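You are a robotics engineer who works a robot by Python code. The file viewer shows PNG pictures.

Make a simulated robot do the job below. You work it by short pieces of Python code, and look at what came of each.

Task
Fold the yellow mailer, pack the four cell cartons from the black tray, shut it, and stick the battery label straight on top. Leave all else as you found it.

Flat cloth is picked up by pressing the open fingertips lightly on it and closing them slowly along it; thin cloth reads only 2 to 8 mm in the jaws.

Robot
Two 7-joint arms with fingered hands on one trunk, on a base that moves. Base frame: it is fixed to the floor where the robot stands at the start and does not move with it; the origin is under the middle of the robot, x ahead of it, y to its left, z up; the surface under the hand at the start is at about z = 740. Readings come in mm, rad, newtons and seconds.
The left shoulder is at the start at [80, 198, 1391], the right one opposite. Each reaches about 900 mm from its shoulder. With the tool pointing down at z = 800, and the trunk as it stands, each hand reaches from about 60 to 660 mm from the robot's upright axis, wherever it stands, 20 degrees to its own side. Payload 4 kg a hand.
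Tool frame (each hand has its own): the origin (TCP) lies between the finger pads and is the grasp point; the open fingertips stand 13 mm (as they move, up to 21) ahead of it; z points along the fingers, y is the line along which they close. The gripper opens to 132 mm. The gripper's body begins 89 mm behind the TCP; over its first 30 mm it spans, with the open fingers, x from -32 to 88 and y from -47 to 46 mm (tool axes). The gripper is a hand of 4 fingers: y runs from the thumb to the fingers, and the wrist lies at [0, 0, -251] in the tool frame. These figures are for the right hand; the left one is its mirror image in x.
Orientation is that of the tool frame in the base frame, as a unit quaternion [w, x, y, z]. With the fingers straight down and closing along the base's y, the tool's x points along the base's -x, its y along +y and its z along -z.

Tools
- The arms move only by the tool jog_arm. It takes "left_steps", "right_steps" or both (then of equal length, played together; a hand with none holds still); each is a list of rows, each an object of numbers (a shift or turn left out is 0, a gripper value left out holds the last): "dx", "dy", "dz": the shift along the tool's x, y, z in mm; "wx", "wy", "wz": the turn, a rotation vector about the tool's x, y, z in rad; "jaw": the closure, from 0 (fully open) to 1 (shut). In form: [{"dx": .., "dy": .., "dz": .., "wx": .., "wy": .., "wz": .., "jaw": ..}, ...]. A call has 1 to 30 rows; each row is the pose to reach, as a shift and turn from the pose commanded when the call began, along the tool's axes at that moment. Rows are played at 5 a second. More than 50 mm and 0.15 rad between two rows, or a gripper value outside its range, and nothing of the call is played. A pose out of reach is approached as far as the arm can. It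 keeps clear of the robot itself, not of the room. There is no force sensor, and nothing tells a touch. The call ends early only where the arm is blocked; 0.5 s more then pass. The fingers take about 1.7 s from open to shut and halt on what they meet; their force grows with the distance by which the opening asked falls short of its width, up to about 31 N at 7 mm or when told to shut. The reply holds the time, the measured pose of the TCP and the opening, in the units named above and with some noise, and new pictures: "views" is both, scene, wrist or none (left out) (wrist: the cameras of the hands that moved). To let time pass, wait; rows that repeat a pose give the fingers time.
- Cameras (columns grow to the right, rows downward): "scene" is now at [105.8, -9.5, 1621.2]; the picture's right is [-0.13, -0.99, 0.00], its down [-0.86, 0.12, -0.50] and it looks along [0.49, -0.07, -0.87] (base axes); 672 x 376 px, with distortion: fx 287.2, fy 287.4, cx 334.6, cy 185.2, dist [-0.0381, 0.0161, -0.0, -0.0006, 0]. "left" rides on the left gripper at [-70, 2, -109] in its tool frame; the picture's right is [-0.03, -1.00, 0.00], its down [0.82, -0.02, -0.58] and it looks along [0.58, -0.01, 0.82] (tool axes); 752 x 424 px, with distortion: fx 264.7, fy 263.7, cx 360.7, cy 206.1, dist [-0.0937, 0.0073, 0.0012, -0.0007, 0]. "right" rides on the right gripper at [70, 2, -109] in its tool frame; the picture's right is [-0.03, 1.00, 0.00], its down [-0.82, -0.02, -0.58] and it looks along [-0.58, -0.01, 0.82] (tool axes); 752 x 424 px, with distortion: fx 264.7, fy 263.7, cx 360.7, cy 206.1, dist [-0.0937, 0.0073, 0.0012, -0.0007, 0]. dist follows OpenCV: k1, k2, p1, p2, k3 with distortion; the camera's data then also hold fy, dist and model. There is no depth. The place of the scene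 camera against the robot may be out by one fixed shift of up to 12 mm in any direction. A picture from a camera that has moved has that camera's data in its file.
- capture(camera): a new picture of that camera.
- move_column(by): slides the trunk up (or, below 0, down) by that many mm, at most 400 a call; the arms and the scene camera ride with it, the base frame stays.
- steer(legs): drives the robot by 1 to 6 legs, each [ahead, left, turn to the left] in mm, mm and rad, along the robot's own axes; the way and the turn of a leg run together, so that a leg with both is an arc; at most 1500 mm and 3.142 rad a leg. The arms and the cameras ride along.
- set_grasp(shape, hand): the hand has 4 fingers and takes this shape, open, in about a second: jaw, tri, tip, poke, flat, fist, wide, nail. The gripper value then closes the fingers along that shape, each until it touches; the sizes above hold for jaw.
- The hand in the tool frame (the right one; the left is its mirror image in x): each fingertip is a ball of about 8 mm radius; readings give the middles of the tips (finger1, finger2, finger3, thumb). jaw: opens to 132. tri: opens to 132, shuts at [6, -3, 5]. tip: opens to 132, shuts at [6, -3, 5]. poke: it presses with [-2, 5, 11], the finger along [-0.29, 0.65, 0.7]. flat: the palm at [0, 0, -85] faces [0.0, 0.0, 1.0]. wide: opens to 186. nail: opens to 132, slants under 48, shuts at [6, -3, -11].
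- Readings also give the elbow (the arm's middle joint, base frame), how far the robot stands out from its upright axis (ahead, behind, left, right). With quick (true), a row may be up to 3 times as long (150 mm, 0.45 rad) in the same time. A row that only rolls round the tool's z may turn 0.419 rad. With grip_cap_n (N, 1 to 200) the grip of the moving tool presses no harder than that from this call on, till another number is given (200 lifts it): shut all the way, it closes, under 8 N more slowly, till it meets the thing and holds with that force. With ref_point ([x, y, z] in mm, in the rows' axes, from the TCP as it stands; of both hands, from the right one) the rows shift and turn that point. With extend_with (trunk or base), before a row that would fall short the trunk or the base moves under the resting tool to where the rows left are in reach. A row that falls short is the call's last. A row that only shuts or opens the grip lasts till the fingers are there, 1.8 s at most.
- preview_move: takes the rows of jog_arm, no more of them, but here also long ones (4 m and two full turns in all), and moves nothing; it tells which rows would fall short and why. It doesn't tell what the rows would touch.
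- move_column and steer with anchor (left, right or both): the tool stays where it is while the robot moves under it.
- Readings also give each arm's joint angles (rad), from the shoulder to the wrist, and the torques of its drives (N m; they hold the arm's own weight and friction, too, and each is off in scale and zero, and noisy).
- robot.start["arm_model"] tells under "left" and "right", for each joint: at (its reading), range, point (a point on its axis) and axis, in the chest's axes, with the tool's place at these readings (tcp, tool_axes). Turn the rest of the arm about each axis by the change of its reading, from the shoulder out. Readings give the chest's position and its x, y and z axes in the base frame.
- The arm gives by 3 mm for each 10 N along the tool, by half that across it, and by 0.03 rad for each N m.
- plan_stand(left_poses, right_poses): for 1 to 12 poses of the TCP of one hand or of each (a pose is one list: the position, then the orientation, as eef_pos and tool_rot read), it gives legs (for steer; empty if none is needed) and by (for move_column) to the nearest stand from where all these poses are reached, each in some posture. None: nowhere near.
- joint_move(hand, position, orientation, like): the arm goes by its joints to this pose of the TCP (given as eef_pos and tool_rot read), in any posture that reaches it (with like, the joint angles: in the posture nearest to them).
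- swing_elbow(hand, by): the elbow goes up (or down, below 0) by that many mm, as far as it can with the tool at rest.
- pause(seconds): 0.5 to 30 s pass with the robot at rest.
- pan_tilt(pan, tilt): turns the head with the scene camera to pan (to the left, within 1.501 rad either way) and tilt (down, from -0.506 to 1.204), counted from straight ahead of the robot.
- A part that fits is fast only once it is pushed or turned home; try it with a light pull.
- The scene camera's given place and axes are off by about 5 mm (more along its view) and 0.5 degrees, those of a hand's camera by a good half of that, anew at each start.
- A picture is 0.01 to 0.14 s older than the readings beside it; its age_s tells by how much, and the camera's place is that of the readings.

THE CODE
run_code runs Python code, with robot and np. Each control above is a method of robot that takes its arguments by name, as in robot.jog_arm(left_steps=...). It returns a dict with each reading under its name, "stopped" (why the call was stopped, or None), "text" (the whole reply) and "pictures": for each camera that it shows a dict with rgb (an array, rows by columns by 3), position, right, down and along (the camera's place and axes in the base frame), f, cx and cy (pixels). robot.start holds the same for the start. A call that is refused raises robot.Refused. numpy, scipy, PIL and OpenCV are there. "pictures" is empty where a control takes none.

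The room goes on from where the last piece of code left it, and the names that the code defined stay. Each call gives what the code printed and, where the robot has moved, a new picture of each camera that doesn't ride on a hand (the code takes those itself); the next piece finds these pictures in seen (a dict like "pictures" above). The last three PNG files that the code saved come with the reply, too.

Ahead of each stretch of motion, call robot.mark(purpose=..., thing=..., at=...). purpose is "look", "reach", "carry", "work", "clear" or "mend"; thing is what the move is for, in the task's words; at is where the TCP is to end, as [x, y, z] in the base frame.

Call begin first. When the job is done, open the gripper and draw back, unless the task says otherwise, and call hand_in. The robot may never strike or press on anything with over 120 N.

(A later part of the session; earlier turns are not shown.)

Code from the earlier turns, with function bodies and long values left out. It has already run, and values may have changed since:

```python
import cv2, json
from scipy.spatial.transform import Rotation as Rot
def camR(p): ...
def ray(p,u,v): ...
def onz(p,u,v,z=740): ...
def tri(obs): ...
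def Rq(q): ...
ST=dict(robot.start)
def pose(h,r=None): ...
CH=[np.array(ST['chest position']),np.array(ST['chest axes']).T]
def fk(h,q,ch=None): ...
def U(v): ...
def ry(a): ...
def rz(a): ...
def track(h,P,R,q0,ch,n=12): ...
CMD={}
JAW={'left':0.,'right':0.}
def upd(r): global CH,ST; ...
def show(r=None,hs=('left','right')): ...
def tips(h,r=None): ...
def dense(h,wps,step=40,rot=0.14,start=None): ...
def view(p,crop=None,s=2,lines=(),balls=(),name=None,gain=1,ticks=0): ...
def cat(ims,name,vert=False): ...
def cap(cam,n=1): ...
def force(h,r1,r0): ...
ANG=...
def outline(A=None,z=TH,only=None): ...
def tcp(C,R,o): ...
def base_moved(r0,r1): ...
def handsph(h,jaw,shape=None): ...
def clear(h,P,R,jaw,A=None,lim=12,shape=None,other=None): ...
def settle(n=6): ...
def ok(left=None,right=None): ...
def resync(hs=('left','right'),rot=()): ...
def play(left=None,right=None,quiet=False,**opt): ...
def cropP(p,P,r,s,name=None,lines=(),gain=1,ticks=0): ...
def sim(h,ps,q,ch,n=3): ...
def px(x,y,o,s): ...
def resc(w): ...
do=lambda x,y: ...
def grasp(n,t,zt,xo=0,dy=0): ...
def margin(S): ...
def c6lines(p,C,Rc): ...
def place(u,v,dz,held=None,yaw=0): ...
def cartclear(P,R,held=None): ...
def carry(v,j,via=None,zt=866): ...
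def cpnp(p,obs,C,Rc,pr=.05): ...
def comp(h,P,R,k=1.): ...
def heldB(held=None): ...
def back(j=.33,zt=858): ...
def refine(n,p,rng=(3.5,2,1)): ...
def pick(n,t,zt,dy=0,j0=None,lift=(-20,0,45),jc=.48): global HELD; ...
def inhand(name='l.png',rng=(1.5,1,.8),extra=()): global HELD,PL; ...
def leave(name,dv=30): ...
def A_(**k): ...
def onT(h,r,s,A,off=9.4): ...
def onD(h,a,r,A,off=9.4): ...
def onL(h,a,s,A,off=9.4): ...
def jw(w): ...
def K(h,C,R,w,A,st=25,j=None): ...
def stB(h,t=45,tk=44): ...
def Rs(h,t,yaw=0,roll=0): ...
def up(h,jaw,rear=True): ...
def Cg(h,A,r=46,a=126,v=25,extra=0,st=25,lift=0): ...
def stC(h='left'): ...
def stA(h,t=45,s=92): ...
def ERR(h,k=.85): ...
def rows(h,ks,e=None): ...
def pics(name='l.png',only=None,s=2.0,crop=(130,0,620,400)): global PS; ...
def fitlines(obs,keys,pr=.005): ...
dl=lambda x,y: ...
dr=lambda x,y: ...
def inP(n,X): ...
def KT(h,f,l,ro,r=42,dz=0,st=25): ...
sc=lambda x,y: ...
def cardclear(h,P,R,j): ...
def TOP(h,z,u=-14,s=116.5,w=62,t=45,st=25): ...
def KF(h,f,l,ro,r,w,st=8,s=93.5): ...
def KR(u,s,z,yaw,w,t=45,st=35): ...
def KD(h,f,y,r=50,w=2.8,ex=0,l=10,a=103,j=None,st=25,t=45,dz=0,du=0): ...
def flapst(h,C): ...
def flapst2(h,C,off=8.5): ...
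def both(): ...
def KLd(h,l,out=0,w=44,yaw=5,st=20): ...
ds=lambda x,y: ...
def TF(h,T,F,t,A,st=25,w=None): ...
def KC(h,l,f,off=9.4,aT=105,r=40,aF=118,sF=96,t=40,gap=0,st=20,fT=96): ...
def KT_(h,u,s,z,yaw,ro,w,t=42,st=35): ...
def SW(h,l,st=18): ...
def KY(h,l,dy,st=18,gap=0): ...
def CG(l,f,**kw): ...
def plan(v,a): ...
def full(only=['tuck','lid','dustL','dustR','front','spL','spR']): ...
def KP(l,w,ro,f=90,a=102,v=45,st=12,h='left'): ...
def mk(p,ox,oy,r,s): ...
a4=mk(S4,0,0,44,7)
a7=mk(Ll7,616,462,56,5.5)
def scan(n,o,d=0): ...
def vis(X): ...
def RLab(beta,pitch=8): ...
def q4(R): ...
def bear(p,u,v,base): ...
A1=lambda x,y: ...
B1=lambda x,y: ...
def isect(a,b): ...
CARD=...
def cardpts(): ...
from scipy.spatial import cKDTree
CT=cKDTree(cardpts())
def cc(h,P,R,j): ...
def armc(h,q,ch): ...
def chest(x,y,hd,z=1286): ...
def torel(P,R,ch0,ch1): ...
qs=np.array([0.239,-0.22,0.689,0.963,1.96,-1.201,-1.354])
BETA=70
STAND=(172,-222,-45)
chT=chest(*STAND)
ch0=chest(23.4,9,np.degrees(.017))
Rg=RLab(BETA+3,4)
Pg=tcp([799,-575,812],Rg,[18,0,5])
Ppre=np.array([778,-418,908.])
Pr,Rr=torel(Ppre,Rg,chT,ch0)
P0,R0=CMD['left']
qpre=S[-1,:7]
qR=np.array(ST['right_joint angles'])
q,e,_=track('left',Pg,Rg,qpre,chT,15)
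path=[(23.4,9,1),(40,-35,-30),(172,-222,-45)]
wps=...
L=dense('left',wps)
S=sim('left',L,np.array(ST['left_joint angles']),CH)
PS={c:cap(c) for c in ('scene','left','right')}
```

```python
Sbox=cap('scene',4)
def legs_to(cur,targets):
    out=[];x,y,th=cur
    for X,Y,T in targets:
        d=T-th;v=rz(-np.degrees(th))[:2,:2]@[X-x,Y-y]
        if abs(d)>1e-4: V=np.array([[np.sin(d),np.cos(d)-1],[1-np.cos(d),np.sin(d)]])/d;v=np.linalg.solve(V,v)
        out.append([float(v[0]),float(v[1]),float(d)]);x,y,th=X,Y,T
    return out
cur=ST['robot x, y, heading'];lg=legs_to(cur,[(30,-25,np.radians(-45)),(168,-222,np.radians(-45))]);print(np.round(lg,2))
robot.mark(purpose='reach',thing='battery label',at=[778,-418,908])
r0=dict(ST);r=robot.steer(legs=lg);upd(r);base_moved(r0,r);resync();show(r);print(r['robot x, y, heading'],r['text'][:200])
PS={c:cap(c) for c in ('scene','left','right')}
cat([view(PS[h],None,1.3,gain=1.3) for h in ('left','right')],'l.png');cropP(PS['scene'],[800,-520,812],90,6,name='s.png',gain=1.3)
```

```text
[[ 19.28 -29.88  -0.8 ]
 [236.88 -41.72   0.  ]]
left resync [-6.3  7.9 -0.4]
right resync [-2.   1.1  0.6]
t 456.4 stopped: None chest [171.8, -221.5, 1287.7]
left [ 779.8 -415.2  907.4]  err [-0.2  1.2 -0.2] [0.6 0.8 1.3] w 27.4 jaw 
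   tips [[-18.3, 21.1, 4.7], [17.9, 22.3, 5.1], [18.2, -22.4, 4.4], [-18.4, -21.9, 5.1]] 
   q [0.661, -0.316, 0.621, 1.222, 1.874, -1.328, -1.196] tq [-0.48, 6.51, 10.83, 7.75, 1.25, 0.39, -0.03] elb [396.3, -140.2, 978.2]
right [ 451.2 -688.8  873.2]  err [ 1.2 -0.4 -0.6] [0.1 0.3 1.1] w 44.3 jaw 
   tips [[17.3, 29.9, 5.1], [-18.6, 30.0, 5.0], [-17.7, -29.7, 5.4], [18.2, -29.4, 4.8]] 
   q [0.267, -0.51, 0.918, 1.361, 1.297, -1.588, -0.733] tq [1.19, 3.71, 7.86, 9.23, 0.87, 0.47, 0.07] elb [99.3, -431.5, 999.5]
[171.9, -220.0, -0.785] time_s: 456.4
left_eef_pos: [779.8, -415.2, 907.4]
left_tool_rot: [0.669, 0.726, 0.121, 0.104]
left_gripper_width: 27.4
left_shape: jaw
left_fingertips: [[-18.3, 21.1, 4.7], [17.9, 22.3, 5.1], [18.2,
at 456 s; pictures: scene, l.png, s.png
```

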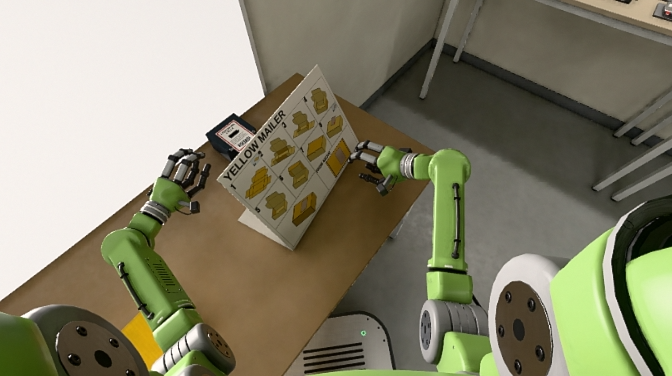

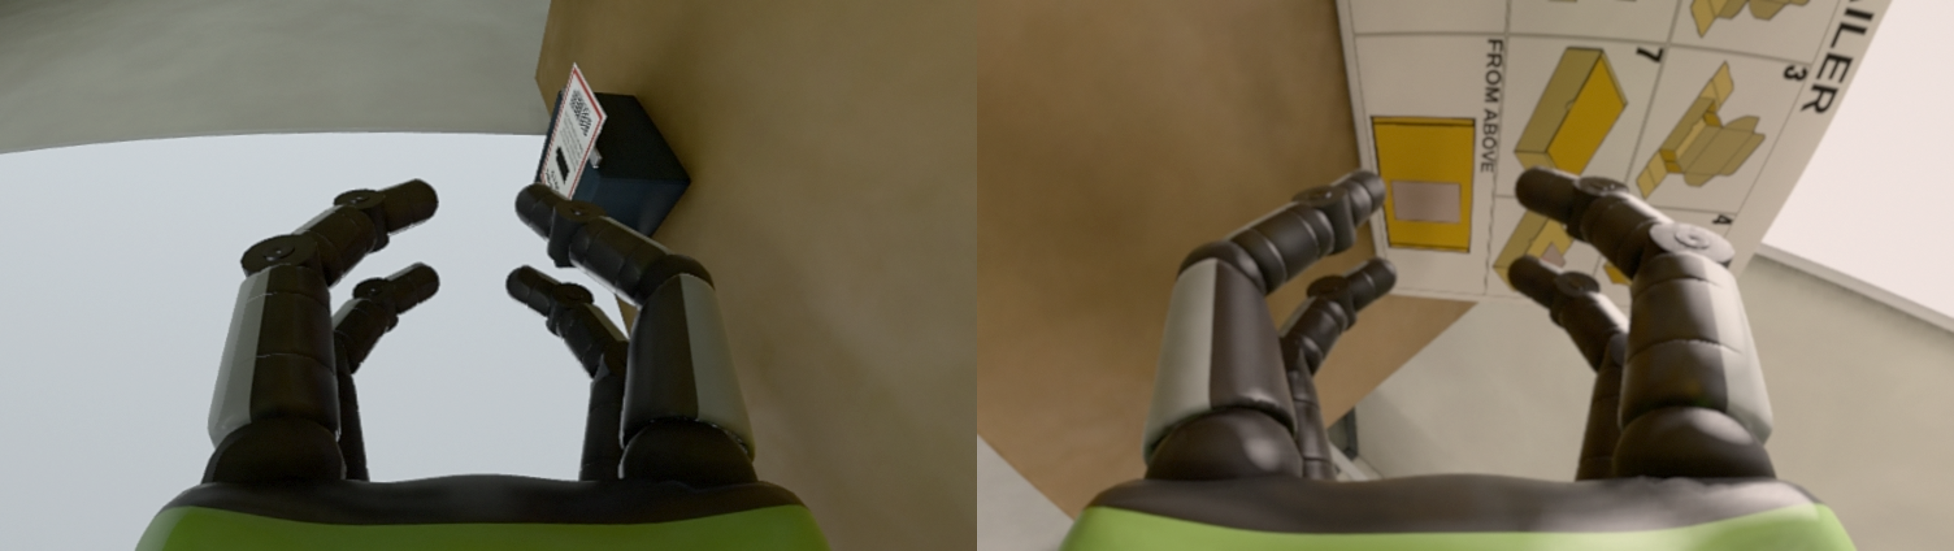

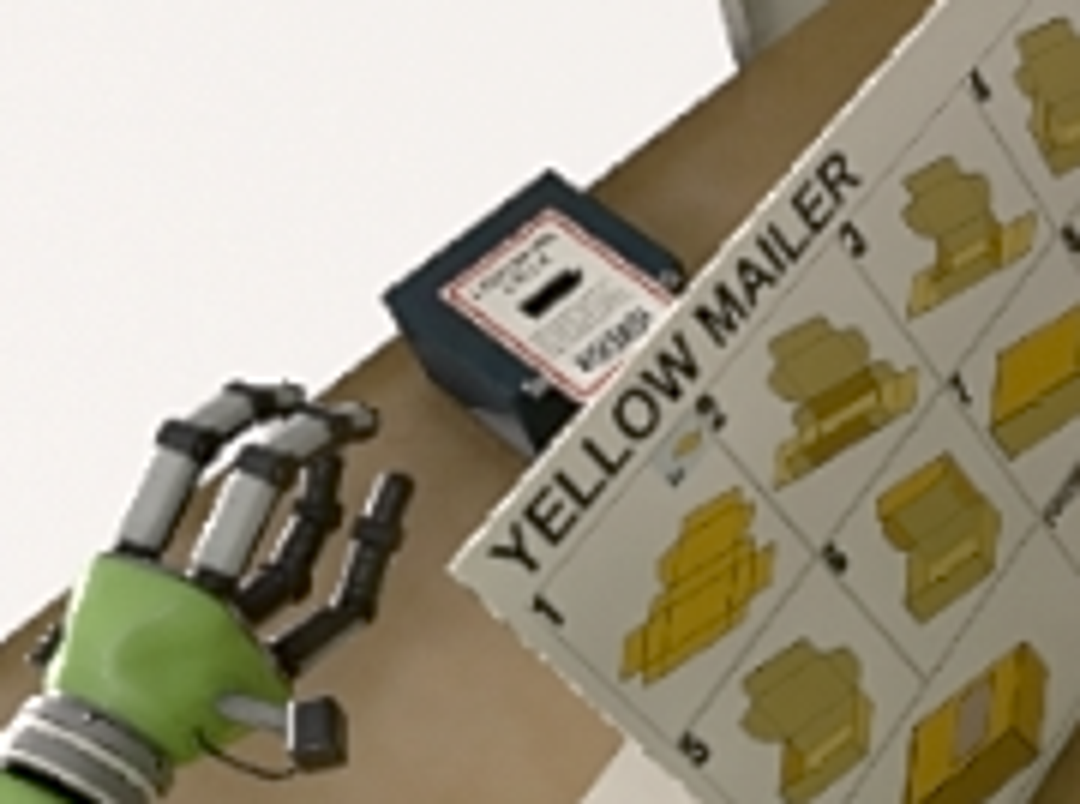

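```python
D1=cap('left',4);DS=cap('scene',4);DR=cap('right',3)
a=view(D1,(395,35,545,195),6.5,gain=1.5,ticks=10);b=view(DR,(280,60,480,240),5,gain=1.2,ticks=20);cat([a,b],'a.png')
view(DS,(195,100,275,170),13,gain=1.3,ticks=5,name='b.png')
```

```text
at 456 s; pictures: a.png, b.png
```

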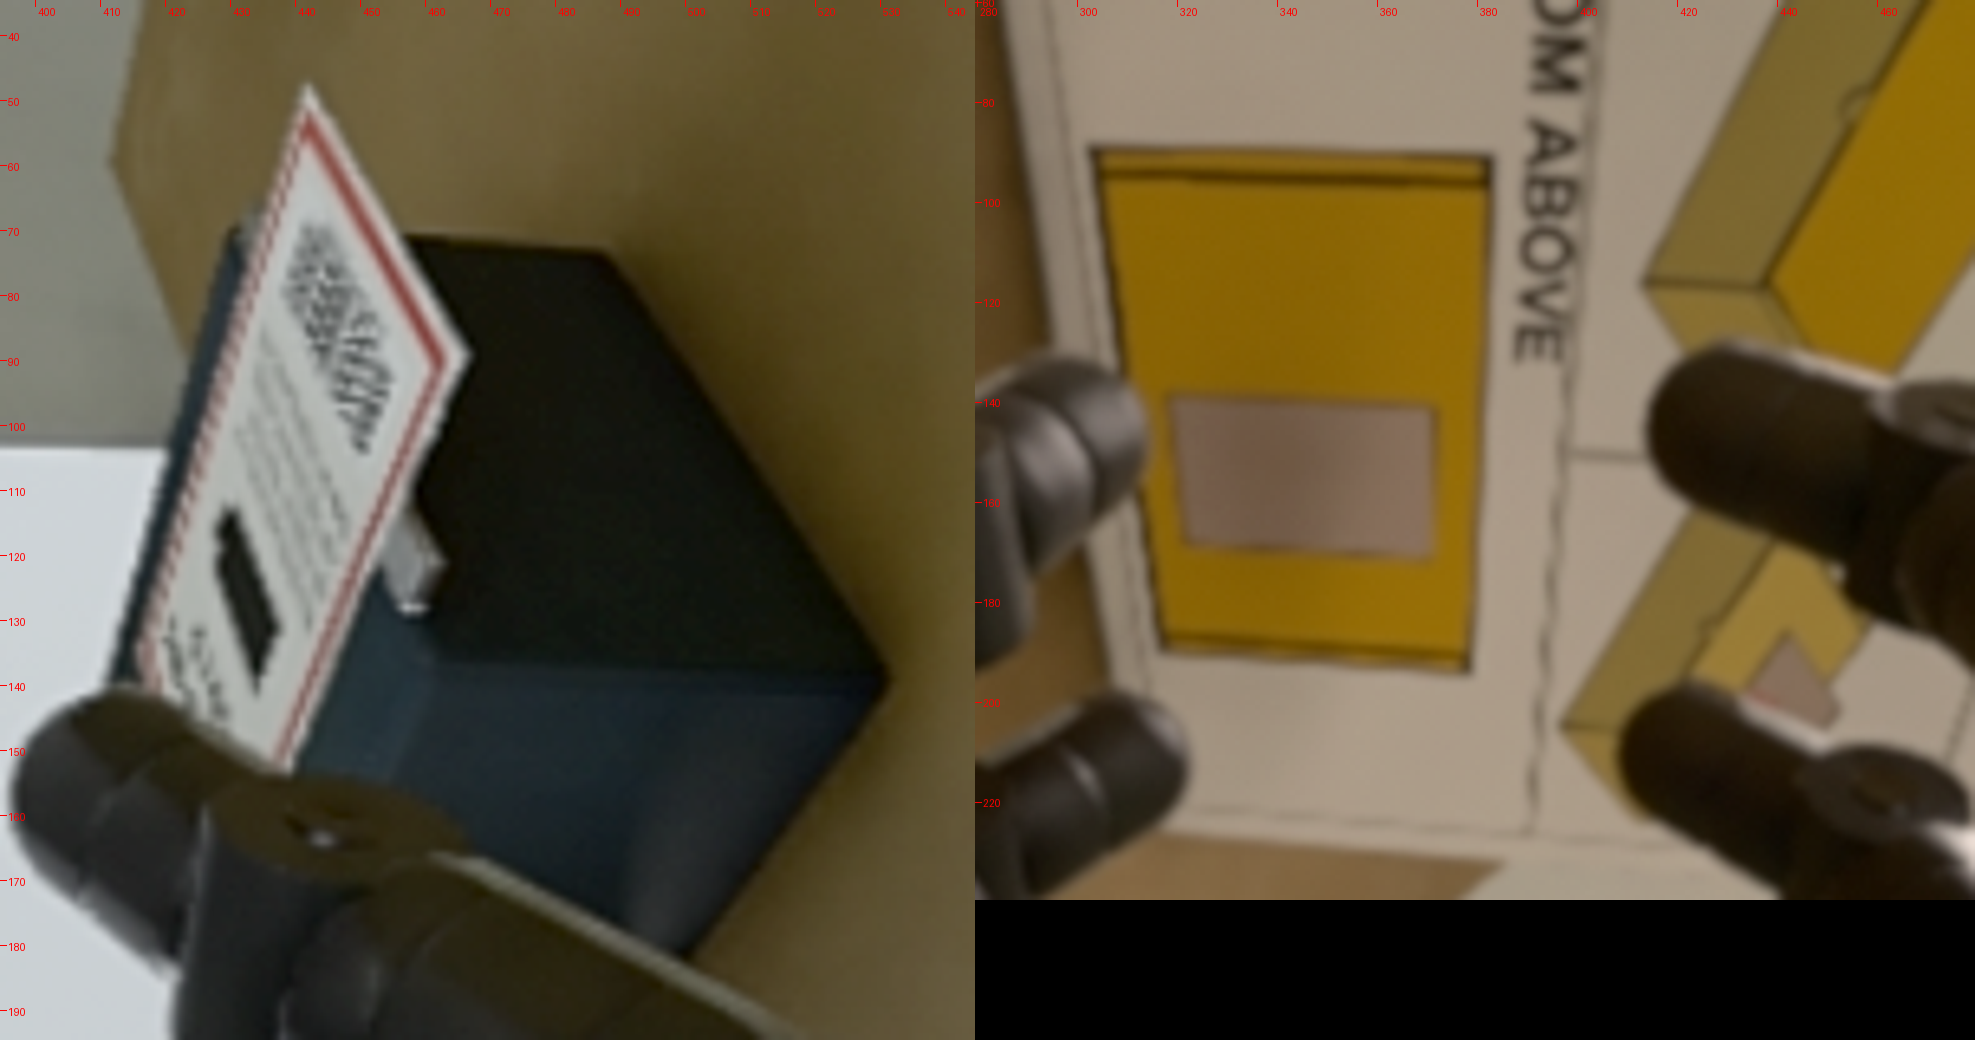

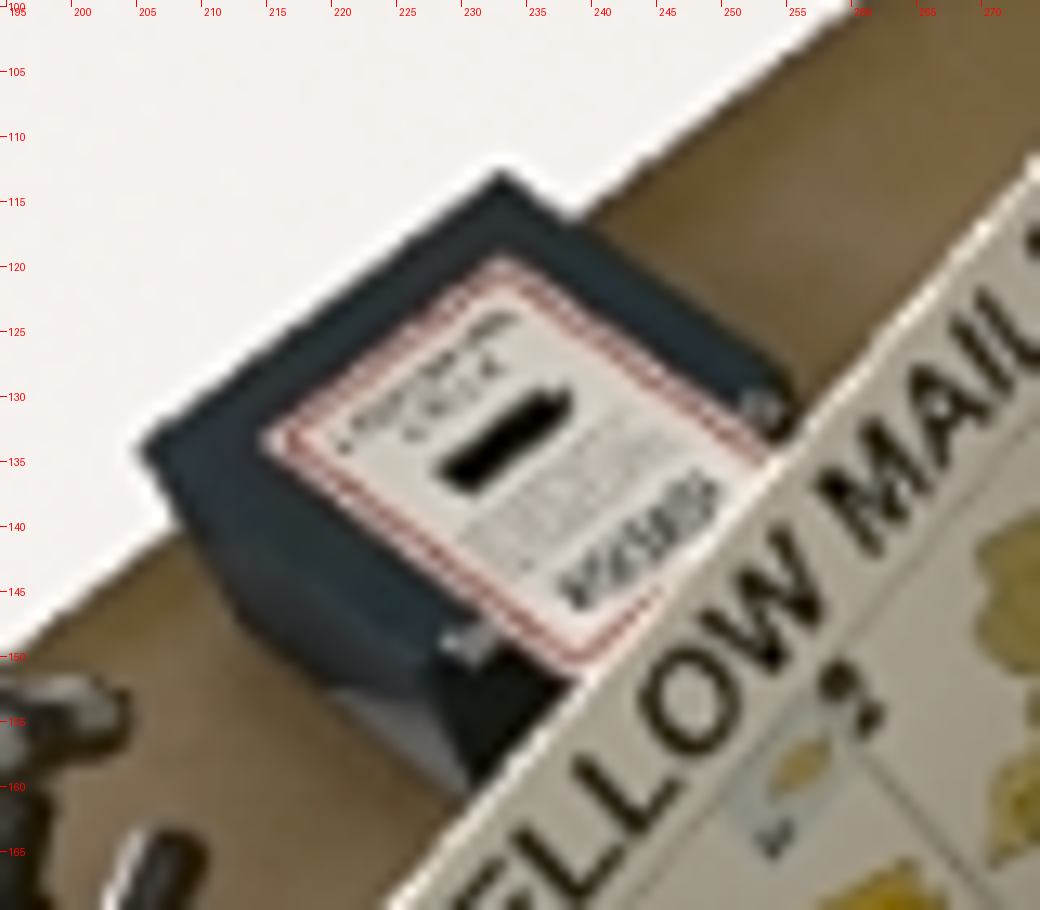

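```python
g=lambda x,y:px(x-975,y,(280,60),5)
def und(p,uv): r=ray(p,*uv);c=camR(p)@r;return c[:2]/c[2]
src=np.array([und(DR,g(*q)) for q in ((1092,148),(1493,157),(1470,672),(1163,652))],np.float32)   # front-left, back-left, back-right, front-right
H=cv2.getPerspectiveTransform(src,np.array([[-77,122],[77,122],[77,-122],[-77,-122]],np.float32))
lab=np.array([und(DR,g(*q)) for q in ((1166,394),(1438,404),(1434,561),(1184,546))],np.float32);print(cv2.perspectiveTransform(lab[None],H).round(1))
d1=lambda x,y:(D1,*px(x,y,(395,35),6.5));dS=lambda x,y:(DS,*px(x,y,(195,100),13))
T_={}
for nm,ob in dict(labNL=[d1(473,354),a4(333,334)],labNR=[d1(308,82),a7(783,798)],labFL=[dS(258,440),a4(226,141),a7(1113,697)],labFR=[dS(502,252),d1(133,648),a4(383,131)],topFL=[dS(138,449),a4(163,113),a7(1195,657)],topNL=[d1(437,655),a4(249,284)],baseNL=[d1(890,676),a4(182,378)],baseNR=[d1(607,254),a7(775,603)],barL=[d1(418,605),dS(452,643)]).items():
    X,e=tri(ob);T_[nm]=X;print(nm,X.round(1),np.round(e,1))
print('on table',onz(*d1(890,676),740).round(1),onz(*d1(607,254),740).round(1))
for z in (806,808,810,812): print(z,onz(*d1(473,354),z).round(1),onz(*d1(308,82),z).round(1),onz(*d1(133,648),z).round(1),onz(*d1(437,655),z).round(1),onz(*dS(258,440),z).round(1),onz(*dS(502,252),z).round(1))
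```

```text
[[[-59.1  19. ]
  [ 58.4  19.9]
  [ 58.1 -58.8]
  [-59.3 -58.3]]]
labNL [ 789.6 -540.4  807.6] [1.2 1.2]
labNR [ 780.1 -599.   818.1] [0.4 0.4]
labFL [ 901.  -537.3  815.4] [1.5 2.  1.1]
labFR [ 897.8 -614.6  816.7] [1.1 1.4 2.2]
topFL [ 926.3 -517.2  812.3] [1.9 1.9 1.3]
topNL [ 817.4 -510.1  813.2] [0.3 0.3]
baseNL [ 843.4 -544.   711.1] [0.7 0.7]
baseNR [ 794.  -571.8  762.8] [11.2 11.2]
barL [ 819.8 -525.1  809.9] [0.4 0.4]
on table [ 821.4 -515.   740. ] [ 818.2 -630.9  740. ]
806 [ 792.7 -543.9  806. ] [ 791.7 -629.3  806. ] [ 919.6 -640.4  806. ] [ 826.3 -522.   806. ] [ 908.3 -539.2  806. ] [ 906.8 -618.4  806. ]
808 [ 790.7 -540.2  808. ] [ 789.7 -624.1  808. ] [ 915.4 -635.   808. ] [ 823.7 -518.7  808. ] [ 906.4 -538.5  808. ] [ 904.9 -617.5  808. ]
810 [ 788.7 -536.6  810. ] [ 787.7 -618.9  810. ] [ 911.2 -629.6  810. ] [ 821.2 -515.4  810. ] [ 904.5 -537.8  810. ] [ 903.1 -616.6  810. ]
812 [ 786.7 -532.9  812. ] [ 785.8 -613.8  812. ] [ 906.9 -624.3  812. ] [ 818.6 -512.2  812. ] [ 902.6 -537.2  812. ] [ 901.2 -615.7  812. ]
at 456 s; pictures: none, as the robot has not moved
```

```python
BETA=71;Rg=RLab(BETA,4);PIN=np.array([800.,-577.5,810.3]);Pg=tcp(PIN,Rg,[18,0,5]);j=JAW['left']
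wps=[(Pg+[-6,105,30],Rg,j,40),(Pg+[-4,70,3],Rg,j,30),(Pg+[-1,25,0],Rg,j,25),(Pg,Rg,j,15)]
L=dense('left',wps)
def dispclear(P,R,j,h='left'):
    C,rad,nm=handsph(h,j);X=C@R.T+P;lo=np.array([816,-633,740.]);hi=np.array([928,-513,810.]);d=np.linalg.norm(np.maximum(0,np.maximum(lo-X,X-hi)),axis=1)-rad;return nm[d.argmin()],round(d.min())
S=sim('left',L,np.array(ST['left_joint angles']),CH)
for p,q in zip(L,S): print(p[0].round(0),cc('left',*p),dispclear(*p),armc('left',q[:7],CH)[0],q[:7].round(2))
ok(L)
robot.mark(purpose='reach',thing='battery label',at=Pg.tolist())
r=play(L);D2=cap('left',3);print(tips('left').round(1))
LAB=np.array([[788.7,-537.5,810],[787.7,-617.5,810],[905.7,-618.5,810],[906.7,-538.5,810],[788.7,-537.5,810]])
view(D2,(200,20,560,330),3.4,[LAB],gain=1.5,name='a.png',ticks=20)
```

```text
[ 778. -435.  885.] card cam 91 table T-p 95 ('T+d', 90) 163 [ 0.61 -0.25  0.55  1.15  1.91 -1.27 -1.32]
[ 777. -455.  863.] card cam 92 table T-p 73 ('T+d', 63) 151 [ 0.55 -0.21  0.5   1.09  1.93 -1.19 -1.42]
[ 775. -474.  841.] card body 80 table T-p 50 ('T+d', 40) 138 [ 0.49 -0.15  0.44  1.03  1.97 -1.11 -1.54]
[ 776. -491.  827.] card body 67 table T-p 37 ('T+d', 25) 117 [ 0.44 -0.09  0.39  0.97  2.01 -1.06 -1.62]
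[ 777. -509.  814.] card body 57 table T-p 23 ('T+d', 14) 96 [ 0.39 -0.02  0.33  0.9   2.06 -1.02 -1.7 ]
[ 779. -531.  812.] card body 54 table T-p 22 ('T+d', 11) 78 [ 0.34  0.03  0.31  0.86  2.08 -0.97 -1.76]
[ 780. -554.  811.] card body 51 table T-p 20 ('T+d', 9) 63 [ 0.29  0.09  0.28  0.82  2.12 -0.92 -1.81]
[ 781. -566.  811.] card wristhousing 46 table T-p 20 ('T+d', 9) 56 [ 0.26  0.12  0.26  0.79  2.14 -0.89 -1.84]
[ 781. -579.  811.] card wristhousing 40 table T-p 20 ('T+d', 8) 50 [ 0.23  0.16  0.24  0.77  2.16 -0.87 -1.87]
every row is in reach
left fingertips at the last pose, as now bent (base frame): [[769.0, -590.0, 830.0], [803.0, -578.0, 831.0], [801.0, -574.0, 787.0], [768.0, -587.0, 787.0]]
t 459.2 stopped: None chest [172.1, -222.0, 1287.7]
left [ 784.1 -577.3  808.2]  err [ 2.7  1.3 -2.4] [0.4 1.  1.4] w 27.4 jaw 
   tips [[-17.9, 22.1, 5.7], [17.9, 22.3, 5.1], [18.2, -22.4, 4.4], [-18.4, -21.9, 5.1]] 
   q [0.227, 0.14, 0.236, 0.812, 2.133, -0.822, -1.848] tq [-0.74, 10.86, 10.72, 7.44, 0.74, -0.06, 0.04] elb [471.0, -199.6, 976.1]
[[ 770.2 -590.4  830. ]
 [ 803.6 -577.4  829.8]
 [ 801.7 -573.5  785.3]
 [ 767.7 -586.9  786.2]]
at 459 s; pictures: scene, a.png
```

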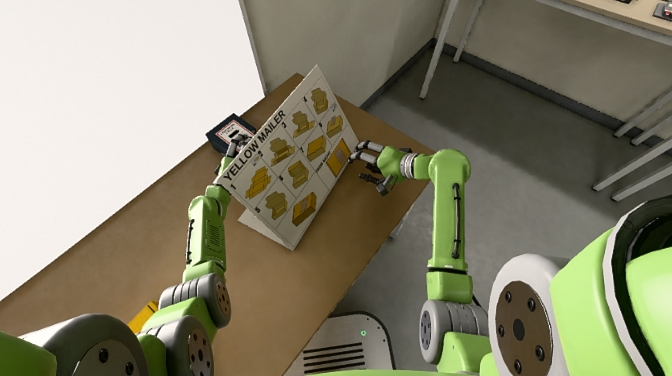

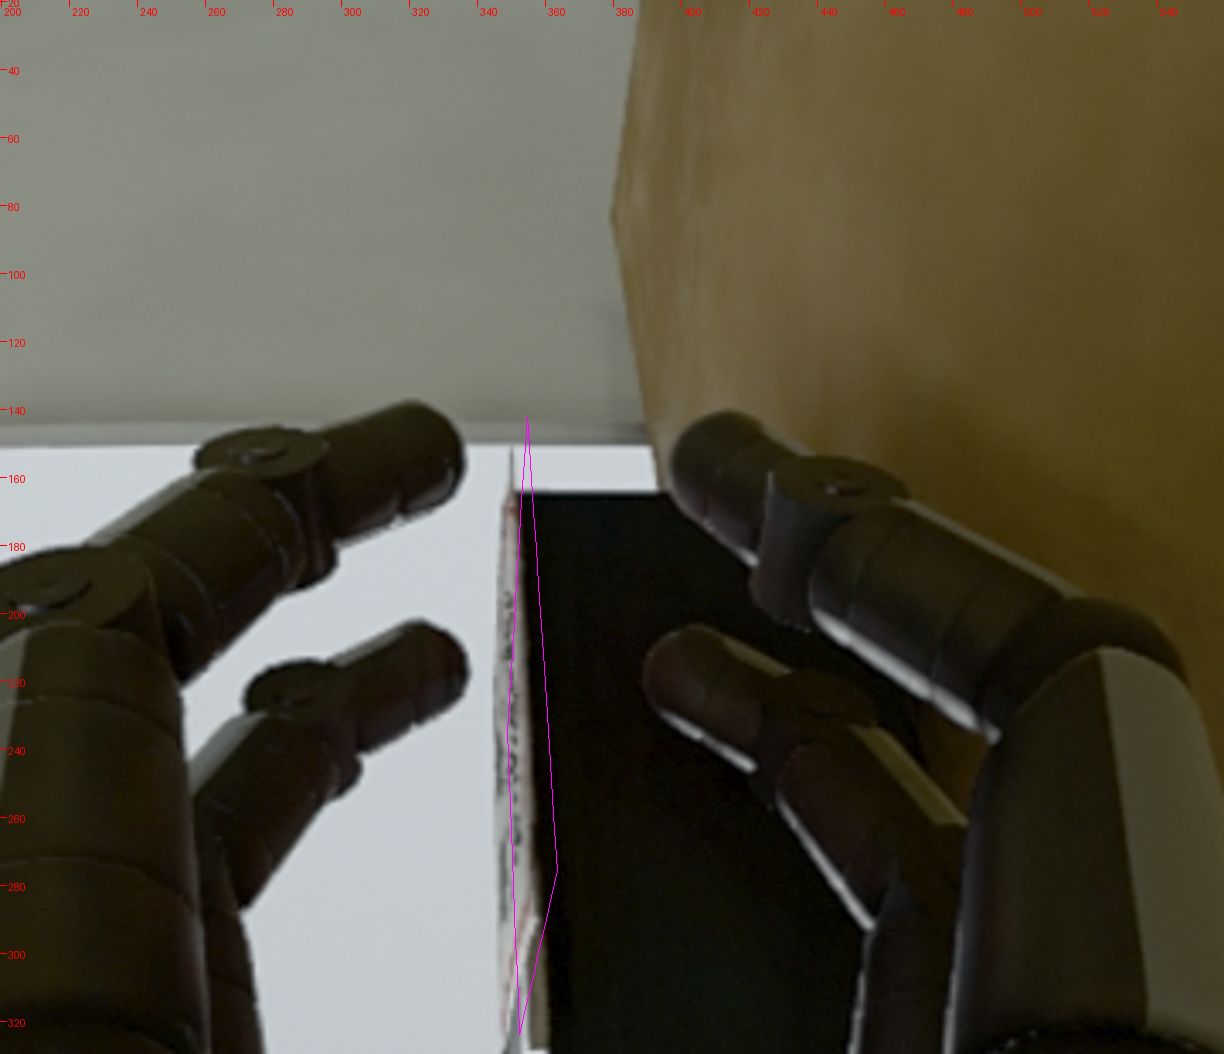

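```python
view(D2,(320,130,400,350),5,[LAB],gain=1.7,name='a.png',ticks=10)
for nm,ob in dict(NR=[d1(308,82),(D2,350,150)],NL=[d1(473,354),(D2,357,290)]).items():
    X,e=tri(ob);print(nm,X.round(1),np.round(e,1))
```

```text
NR [ 783.8 -607.3  813.8] [0.8 0.8]
NL [ 785.5 -530.5  813.3] [0. 0.]
at 459 s; pictures: a.png
```

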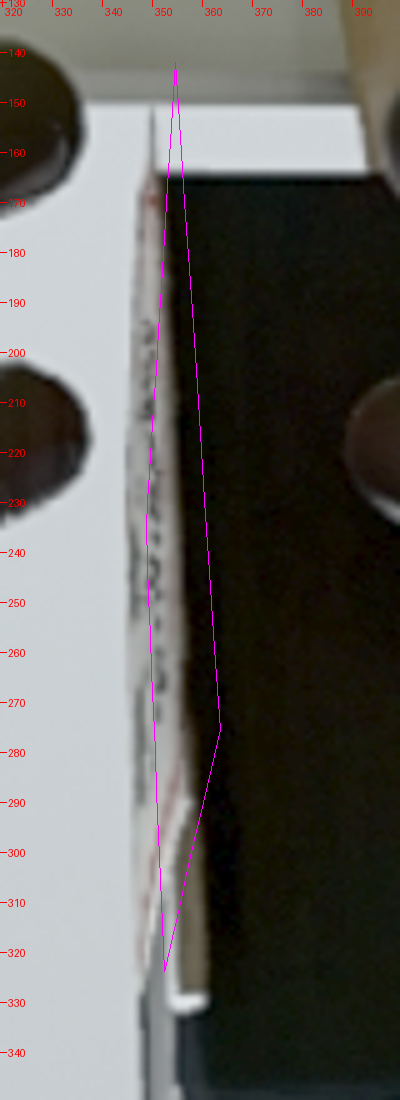

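```python
T=tips('left');d=np.array([797.8,-569.8,813.6])-(T[1]+T[2])/2;print(d.round(1))
P,R_=CMD['left'];P1=P+d
L=[(P+d*.6,R_,j),(P1,R_,jw(20)),(P1,R_,jw(9)),(P1,R_,1.),(P1,R_,1.),(P1,R_,1.)];ok(L)
robot.mark(purpose='reach',thing='battery label',at=P1.tolist())
r=play(L);settle();D3=cap('left',3);print(tips('left').round(1));r_lab=dict(ST)
LAB=np.array([[785.5,-530.3,813.4],[783.8,-608.3,813.4],[901.8,-610.8,813.4],[903.5,-532.8,813.4],[785.5,-530.3,813.4]])
view(D3,(200,40,560,350),3.4,[LAB],gain=1.5,name='a.png',ticks=20)
```

```text
[-4.9  5.6  6.1]
every row is in reach
left fingertips at the last pose, as now bent (base frame): [[764.0, -585.0, 837.0], [798.0, -572.0, 837.0], [796.0, -569.0, 793.0], [763.0, -582.0, 794.0]]
t 466.1 stopped: None chest [172.0, -222.0, 1287.7]
left [ 779.6 -572.7  816.3]  err [ 3.1  0.3 -0.4] [0.4 1.  1.4] w 9.7 jaw 
   tips [[-17.9, 2.4, 0.9], [17.8, 4.5, 2.5], [17.9, -5.1, 1.8], [-18.4, -7.0, 2.5]] 
   q [0.23, 0.084, 0.278, 0.86, 2.089, -0.815, -1.798] tq [-0.67, 9.54, 9.67, 6.65, 0.73, -0.16, -0.01] elb [459.1, -193.9, 977.4]
[[ 763.2 -580.   818.9]
 [ 797.3 -569.2  820.3]
 [ 796.8 -567.8  810.8]
 [ 762.9 -581.   809.4]]
at 470 s; pictures: scene, a.png
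```

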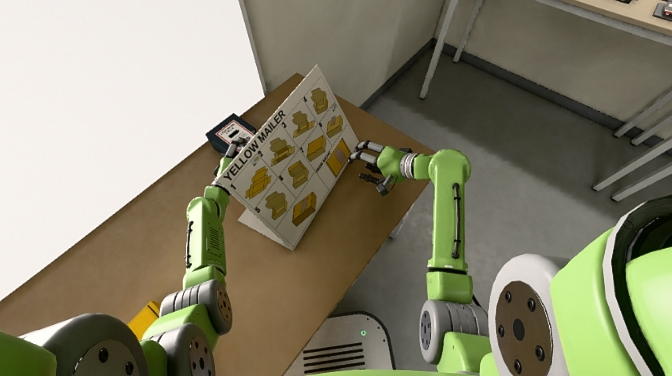

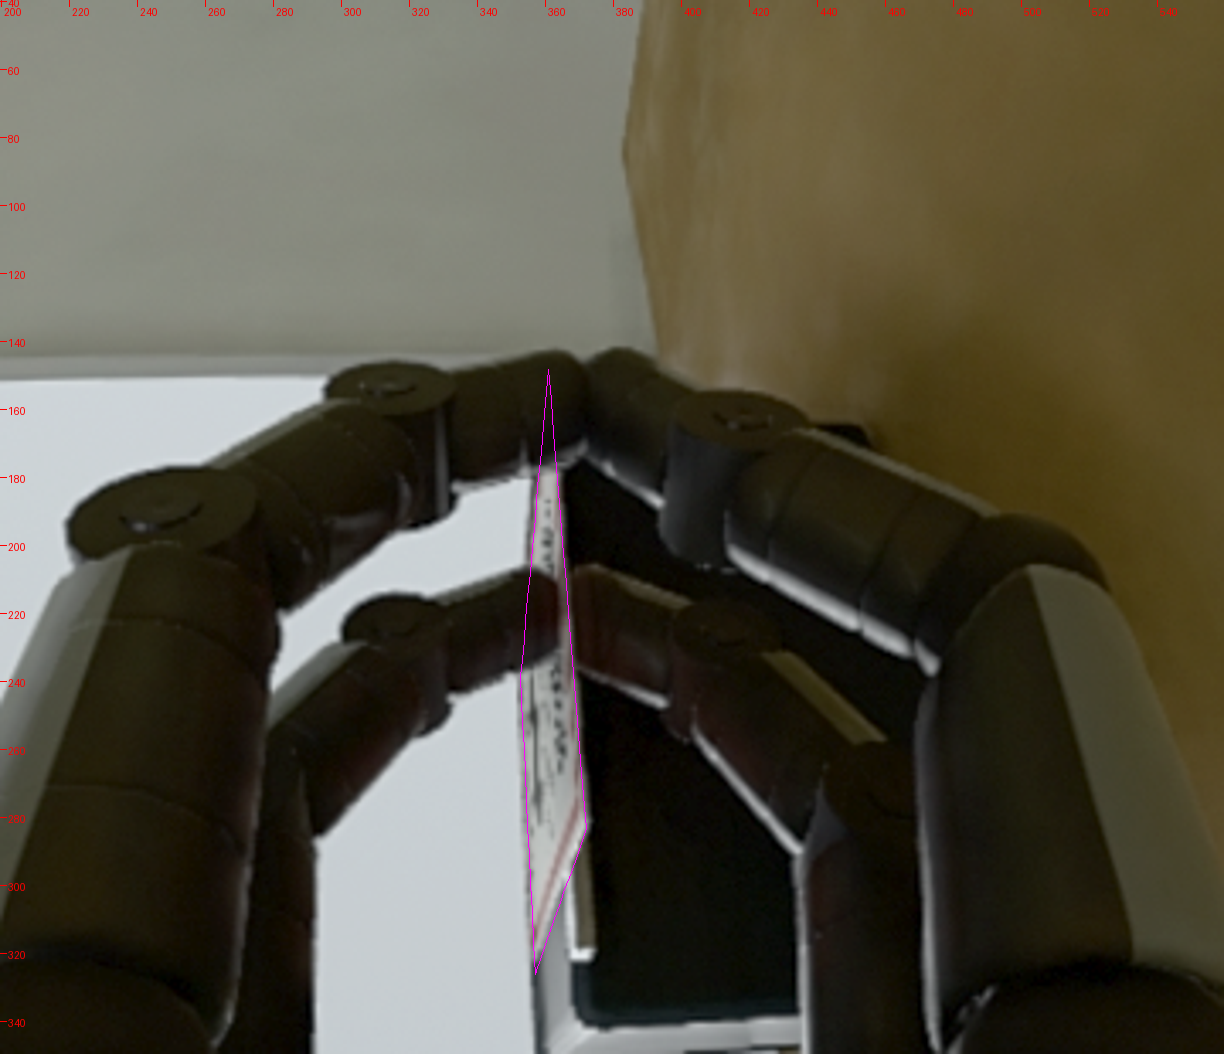

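```python
Pq,Rq=CMD['left'];FE=np.array([903.,-571.8,813.4])+(Pq-pose('left')[0])
def peel(g,back=0,side=0,upz=0): M=ry(g);return (M@(Pq-FE)+FE+[-back,side,upz],M@Rq,1.)
L=[peel(2,.3),peel(4.5,1),peel(7,1.5),peel(10,2.5)]
for p in L+[peel(16,6,5,3),peel(22,12,25,12)]: print(p[0].round(0),cc('left',*p),dispclear(*p))
ok(L)
robot.mark(purpose='work',thing='battery label',at=L[-1][0].tolist())
r0=dict(ST);r=play(L);D4=cap('left',2);DS4=cap('scene',2);print(tips('left').round(1),force('left',r,r0).round(1))
LT=(LAB-[903,0,813.4])@ry(10).T+[900.5,0,813.4]
cat([view(D4,(200,60,560,370),3.,[LT,(LAB,(0,255,0))],gain=1.5,ticks=20),view(DS4,(195,100,275,170),11,[LT],gain=1.3)],'a.png')
```

```text
Traceback (most recent call last):
  File "code338", line 1, in <module>
    Pq,Rq=CMD['left'];FE=np.array([903.,-571.8,813.4])+(Pq-pose('left')[0])
                                                           ~~~~^^^^^^^^
  File "code6", line 7, in pose
    r=r or ST; return np.array(r[h+'_eef_pos'],float),Rq(r[h+'_tool_rot'])
                                                      ~~^^^^^^^^^^^^^^^^^^
TypeError: 'numpy.ndarray' object is not callable
at 470 s; pictures: none, as the robot has not moved
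```

```python
def Rq(q): return Rot.from_quat([q[1],q[2],q[3],q[0]]).as_matrix()
Ppk,Rpk_=CMD['left'];print(np.degrees(Rot.from_matrix(pose('left')[1]@Rpk_.T).as_rotvec()).round(1))
FE=np.array([903.,-571.8,813.4])+(Ppk-pose('left')[0])
def peel(g,back=0,side=0,upz=0): M=ry(g);return (M@(Ppk-FE)+FE+[-back,side,upz],M@Rpk_,1.)
L=[peel(2,.3),peel(4.5,1),peel(7,1.5),peel(10,2.5)]
for p in L+[peel(16,6,5,3),peel(22,12,25,12)]: print(p[0].round(0),cc('left',*p),dispclear(*p))
assert L[-1][0][2]>Ppk[2]+15
ok(L)
robot.mark(purpose='work',thing='battery label',at=L[-1][0].tolist())
r0=dict(ST);r=play(L);D4=cap('left',2);DS4=cap('scene',2);print(tips('left').round(1),force('left',r,r0).round(1))
LT=(LAB-[903,0,813.4])@ry(10).T+[900.5,0,813.4]
cat([view(D4,(200,60,560,370),3.,[LT,(LAB,(0,255,0))],gain=1.5,ticks=20),view(DS4,(195,100,275,170),11,[LT],gain=1.3)],'a.png')
```

```text
[0.4 1.  1.4]
[ 776. -573.  821.] card wristhousing 52 table wristhousing 39 ('T+d', 14)
[ 776. -573.  826.] card wristhousing 60 table T+p 44 ('T+d', 15)
[ 776. -573.  832.] card body 68 table T+p 50 ('T+d', 17)
[ 776. -573.  838.] card body 75 table T+p 56 ('T+d', 20)
[ 776. -568.  854.] card cam 70 table T+p 72 ('T+m', 31)
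[ 775. -548.  875.] card cam 60 table T+p 94 ('T+m', 47)
every row is in reach
left fingertips at the last pose, as now bent (base frame): [[763.0, -580.0, 842.0], [797.0, -568.0, 839.0], [795.0, -568.0, 829.0], [762.0, -580.0, 833.0]]
t 473.5 stopped: None chest [172.1, -221.9, 1287.7]
left [ 780.2 -572.2  837.1]  err [ 3.8  0.8 -1. ] [0.4 0.7 1.3] w 9.8 jaw 
   tips [[-17.9, 2.4, 0.9], [17.8, 4.5, 2.5], [17.9, -5.1, 1.8], [-18.4, -7.0, 2.5]] 
   q [0.236, -0.024, 0.449, 0.906, 1.855, -0.792, -1.401] tq [-0.34, 9.95, 11.57, 7.73, 0.84, 0.05, -0.01] elb [449.5, -183.7, 980.9]
[[ 764.5 -579.4  842.4]
 [ 798.4 -568.7  838.1]
 [ 796.2 -567.3  828.8]
 [ 762.6 -580.5  833.1]] [ 0.3 -1.5 -2.4]
at 476 s; pictures: scene, a.png
```

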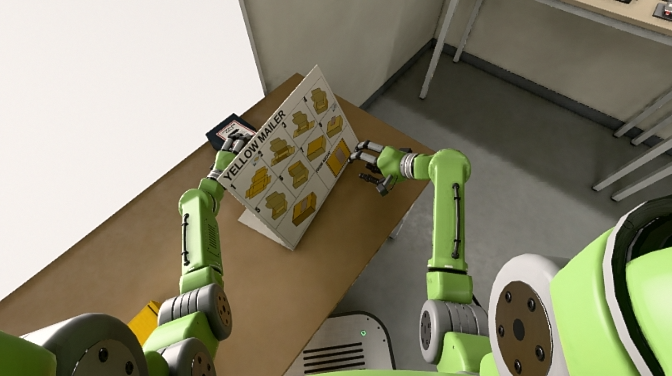

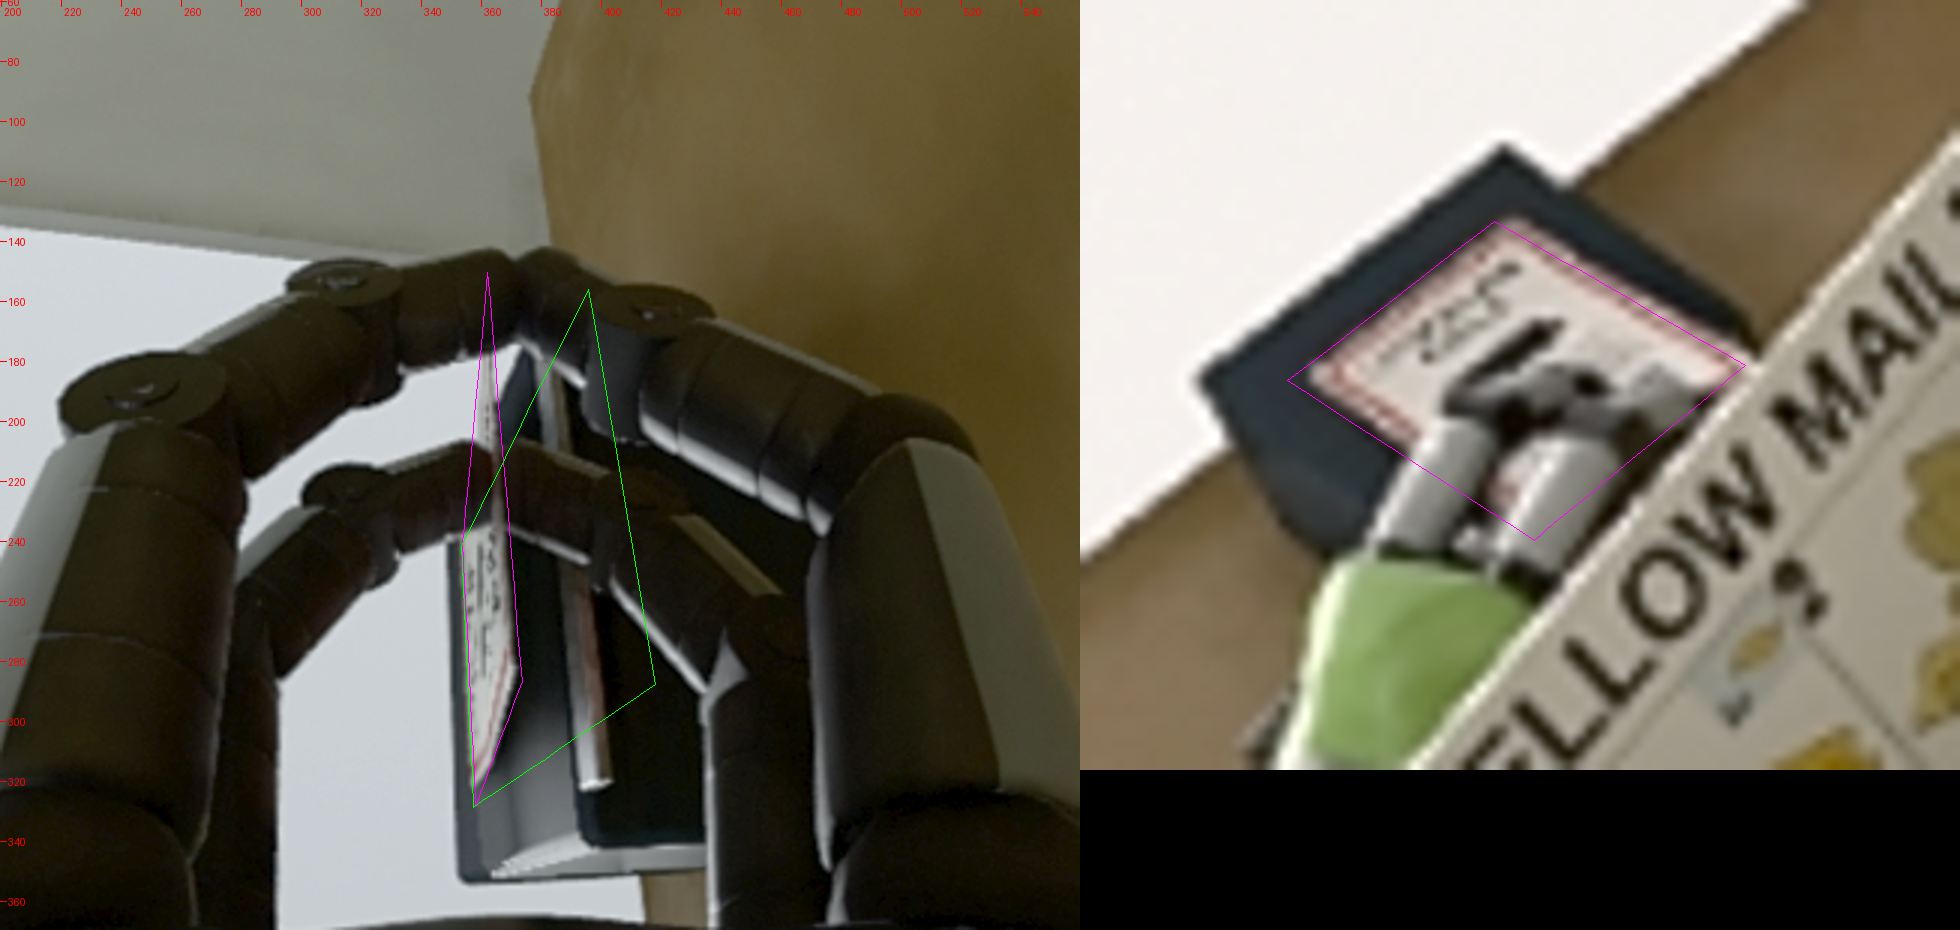

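```python
wps=[peel(14,5,3,6)+(12,),peel(18,8,20,24)+(20,),peel(20,0,70,48)+(30,),peel(20,-14,150,62)+(35,)]
L=dense('left',wps);S=sim('left',L,np.array(ST['left_joint angles']),CH)
for p,q in zip(L,S): print(p[0].round(0),cc('left',*p),armc('left',q[:7],CH)[0],q[:7].round(2))
print(margin(S));ok(L)
robot.mark(purpose='carry',thing='battery label',at=L[-1][0].tolist())
r=play(L);D5=cap('left',3);DS5=cap('scene',3)
Pm,Rm=pose('left',r_lab);LABT=(LAB-Pm)@Rm   # label corners in the tool frame
def labw(P=None,R=None):
    if P is None: P,R=pose('left')
    return LABT@R.T+P
cat([view(D5,(200,60,560,370),3.,[labw()],gain=1.5,ticks=20),cropP(DS5,labw()[:4].mean(0),60,7.5,lines=[labw()],gain=1.2)],'a.png')
```

```text
[ 776. -572.  845.] card cam 75 table T+p 63 64 [ 0.25 -0.03  0.47  0.91  1.84 -0.84 -1.34]
[ 776. -570.  853.] card cam 71 table T+p 71 63 [ 0.25 -0.06  0.52  0.92  1.79 -0.84 -1.25]
[ 776. -562.  866.] card cam 65 table T+p 84 65 [ 0.27 -0.12  0.58  0.95  1.73 -0.87 -1.13]
[ 775. -553.  879.] card cam 59 table T+p 98 68 [ 0.29 -0.17  0.65  0.98  1.68 -0.91 -1.02]
[ 780. -528.  893.] card cam 60 table T+p 112 85 [ 0.36 -0.22  0.71  1.02  1.67 -1.   -0.92]
[ 785. -503.  907.] card cam 60 table T+p 126 102 [ 0.43 -0.27  0.76  1.06  1.66 -1.09 -0.84]
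[ 790. -476.  911.] card cam 66 table T+p 130 123 [ 0.5  -0.29  0.77  1.08  1.69 -1.18 -0.81]
[ 794. -450.  916.] card cam 72 table T+p 135 144 [ 0.57 -0.3   0.79  1.09  1.72 -1.27 -0.78]
[ 799. -423.  921.] card cam 84 table T+p 140 164 [ 0.65 -0.31  0.8   1.09  1.76 -1.37 -0.75]
0.4078695309309427
every row is in reach
left fingertips at the last pose, as now bent (base frame): [[784.0, -430.0, 928.0], [817.0, -418.0, 919.0], [813.0, -418.0, 910.0], [781.0, -430.0, 920.0]]
t 480.7 stopped: None chest [171.5, -221.7, 1289.2]
left [ 798.5 -421.6  919.1]  err [-0.4  1.4 -1.7] [0.4 1.  1.5] w 9.8 jaw 
   tips [[-17.9, 2.4, 0.9], [17.9, 4.8, 0.8], [17.9, -5.1, 1.8], [-18.4, -7.0, 2.5]] 
   q [0.642, -0.349, 0.831, 1.101, 1.728, -1.33, -0.745] tq [-1.09, 7.87, 11.4, 7.61, 1.19, 0.63, -0.06] elb [417.3, -147.3, 1001.1]
at 484 s; pictures: scene, a.png
```

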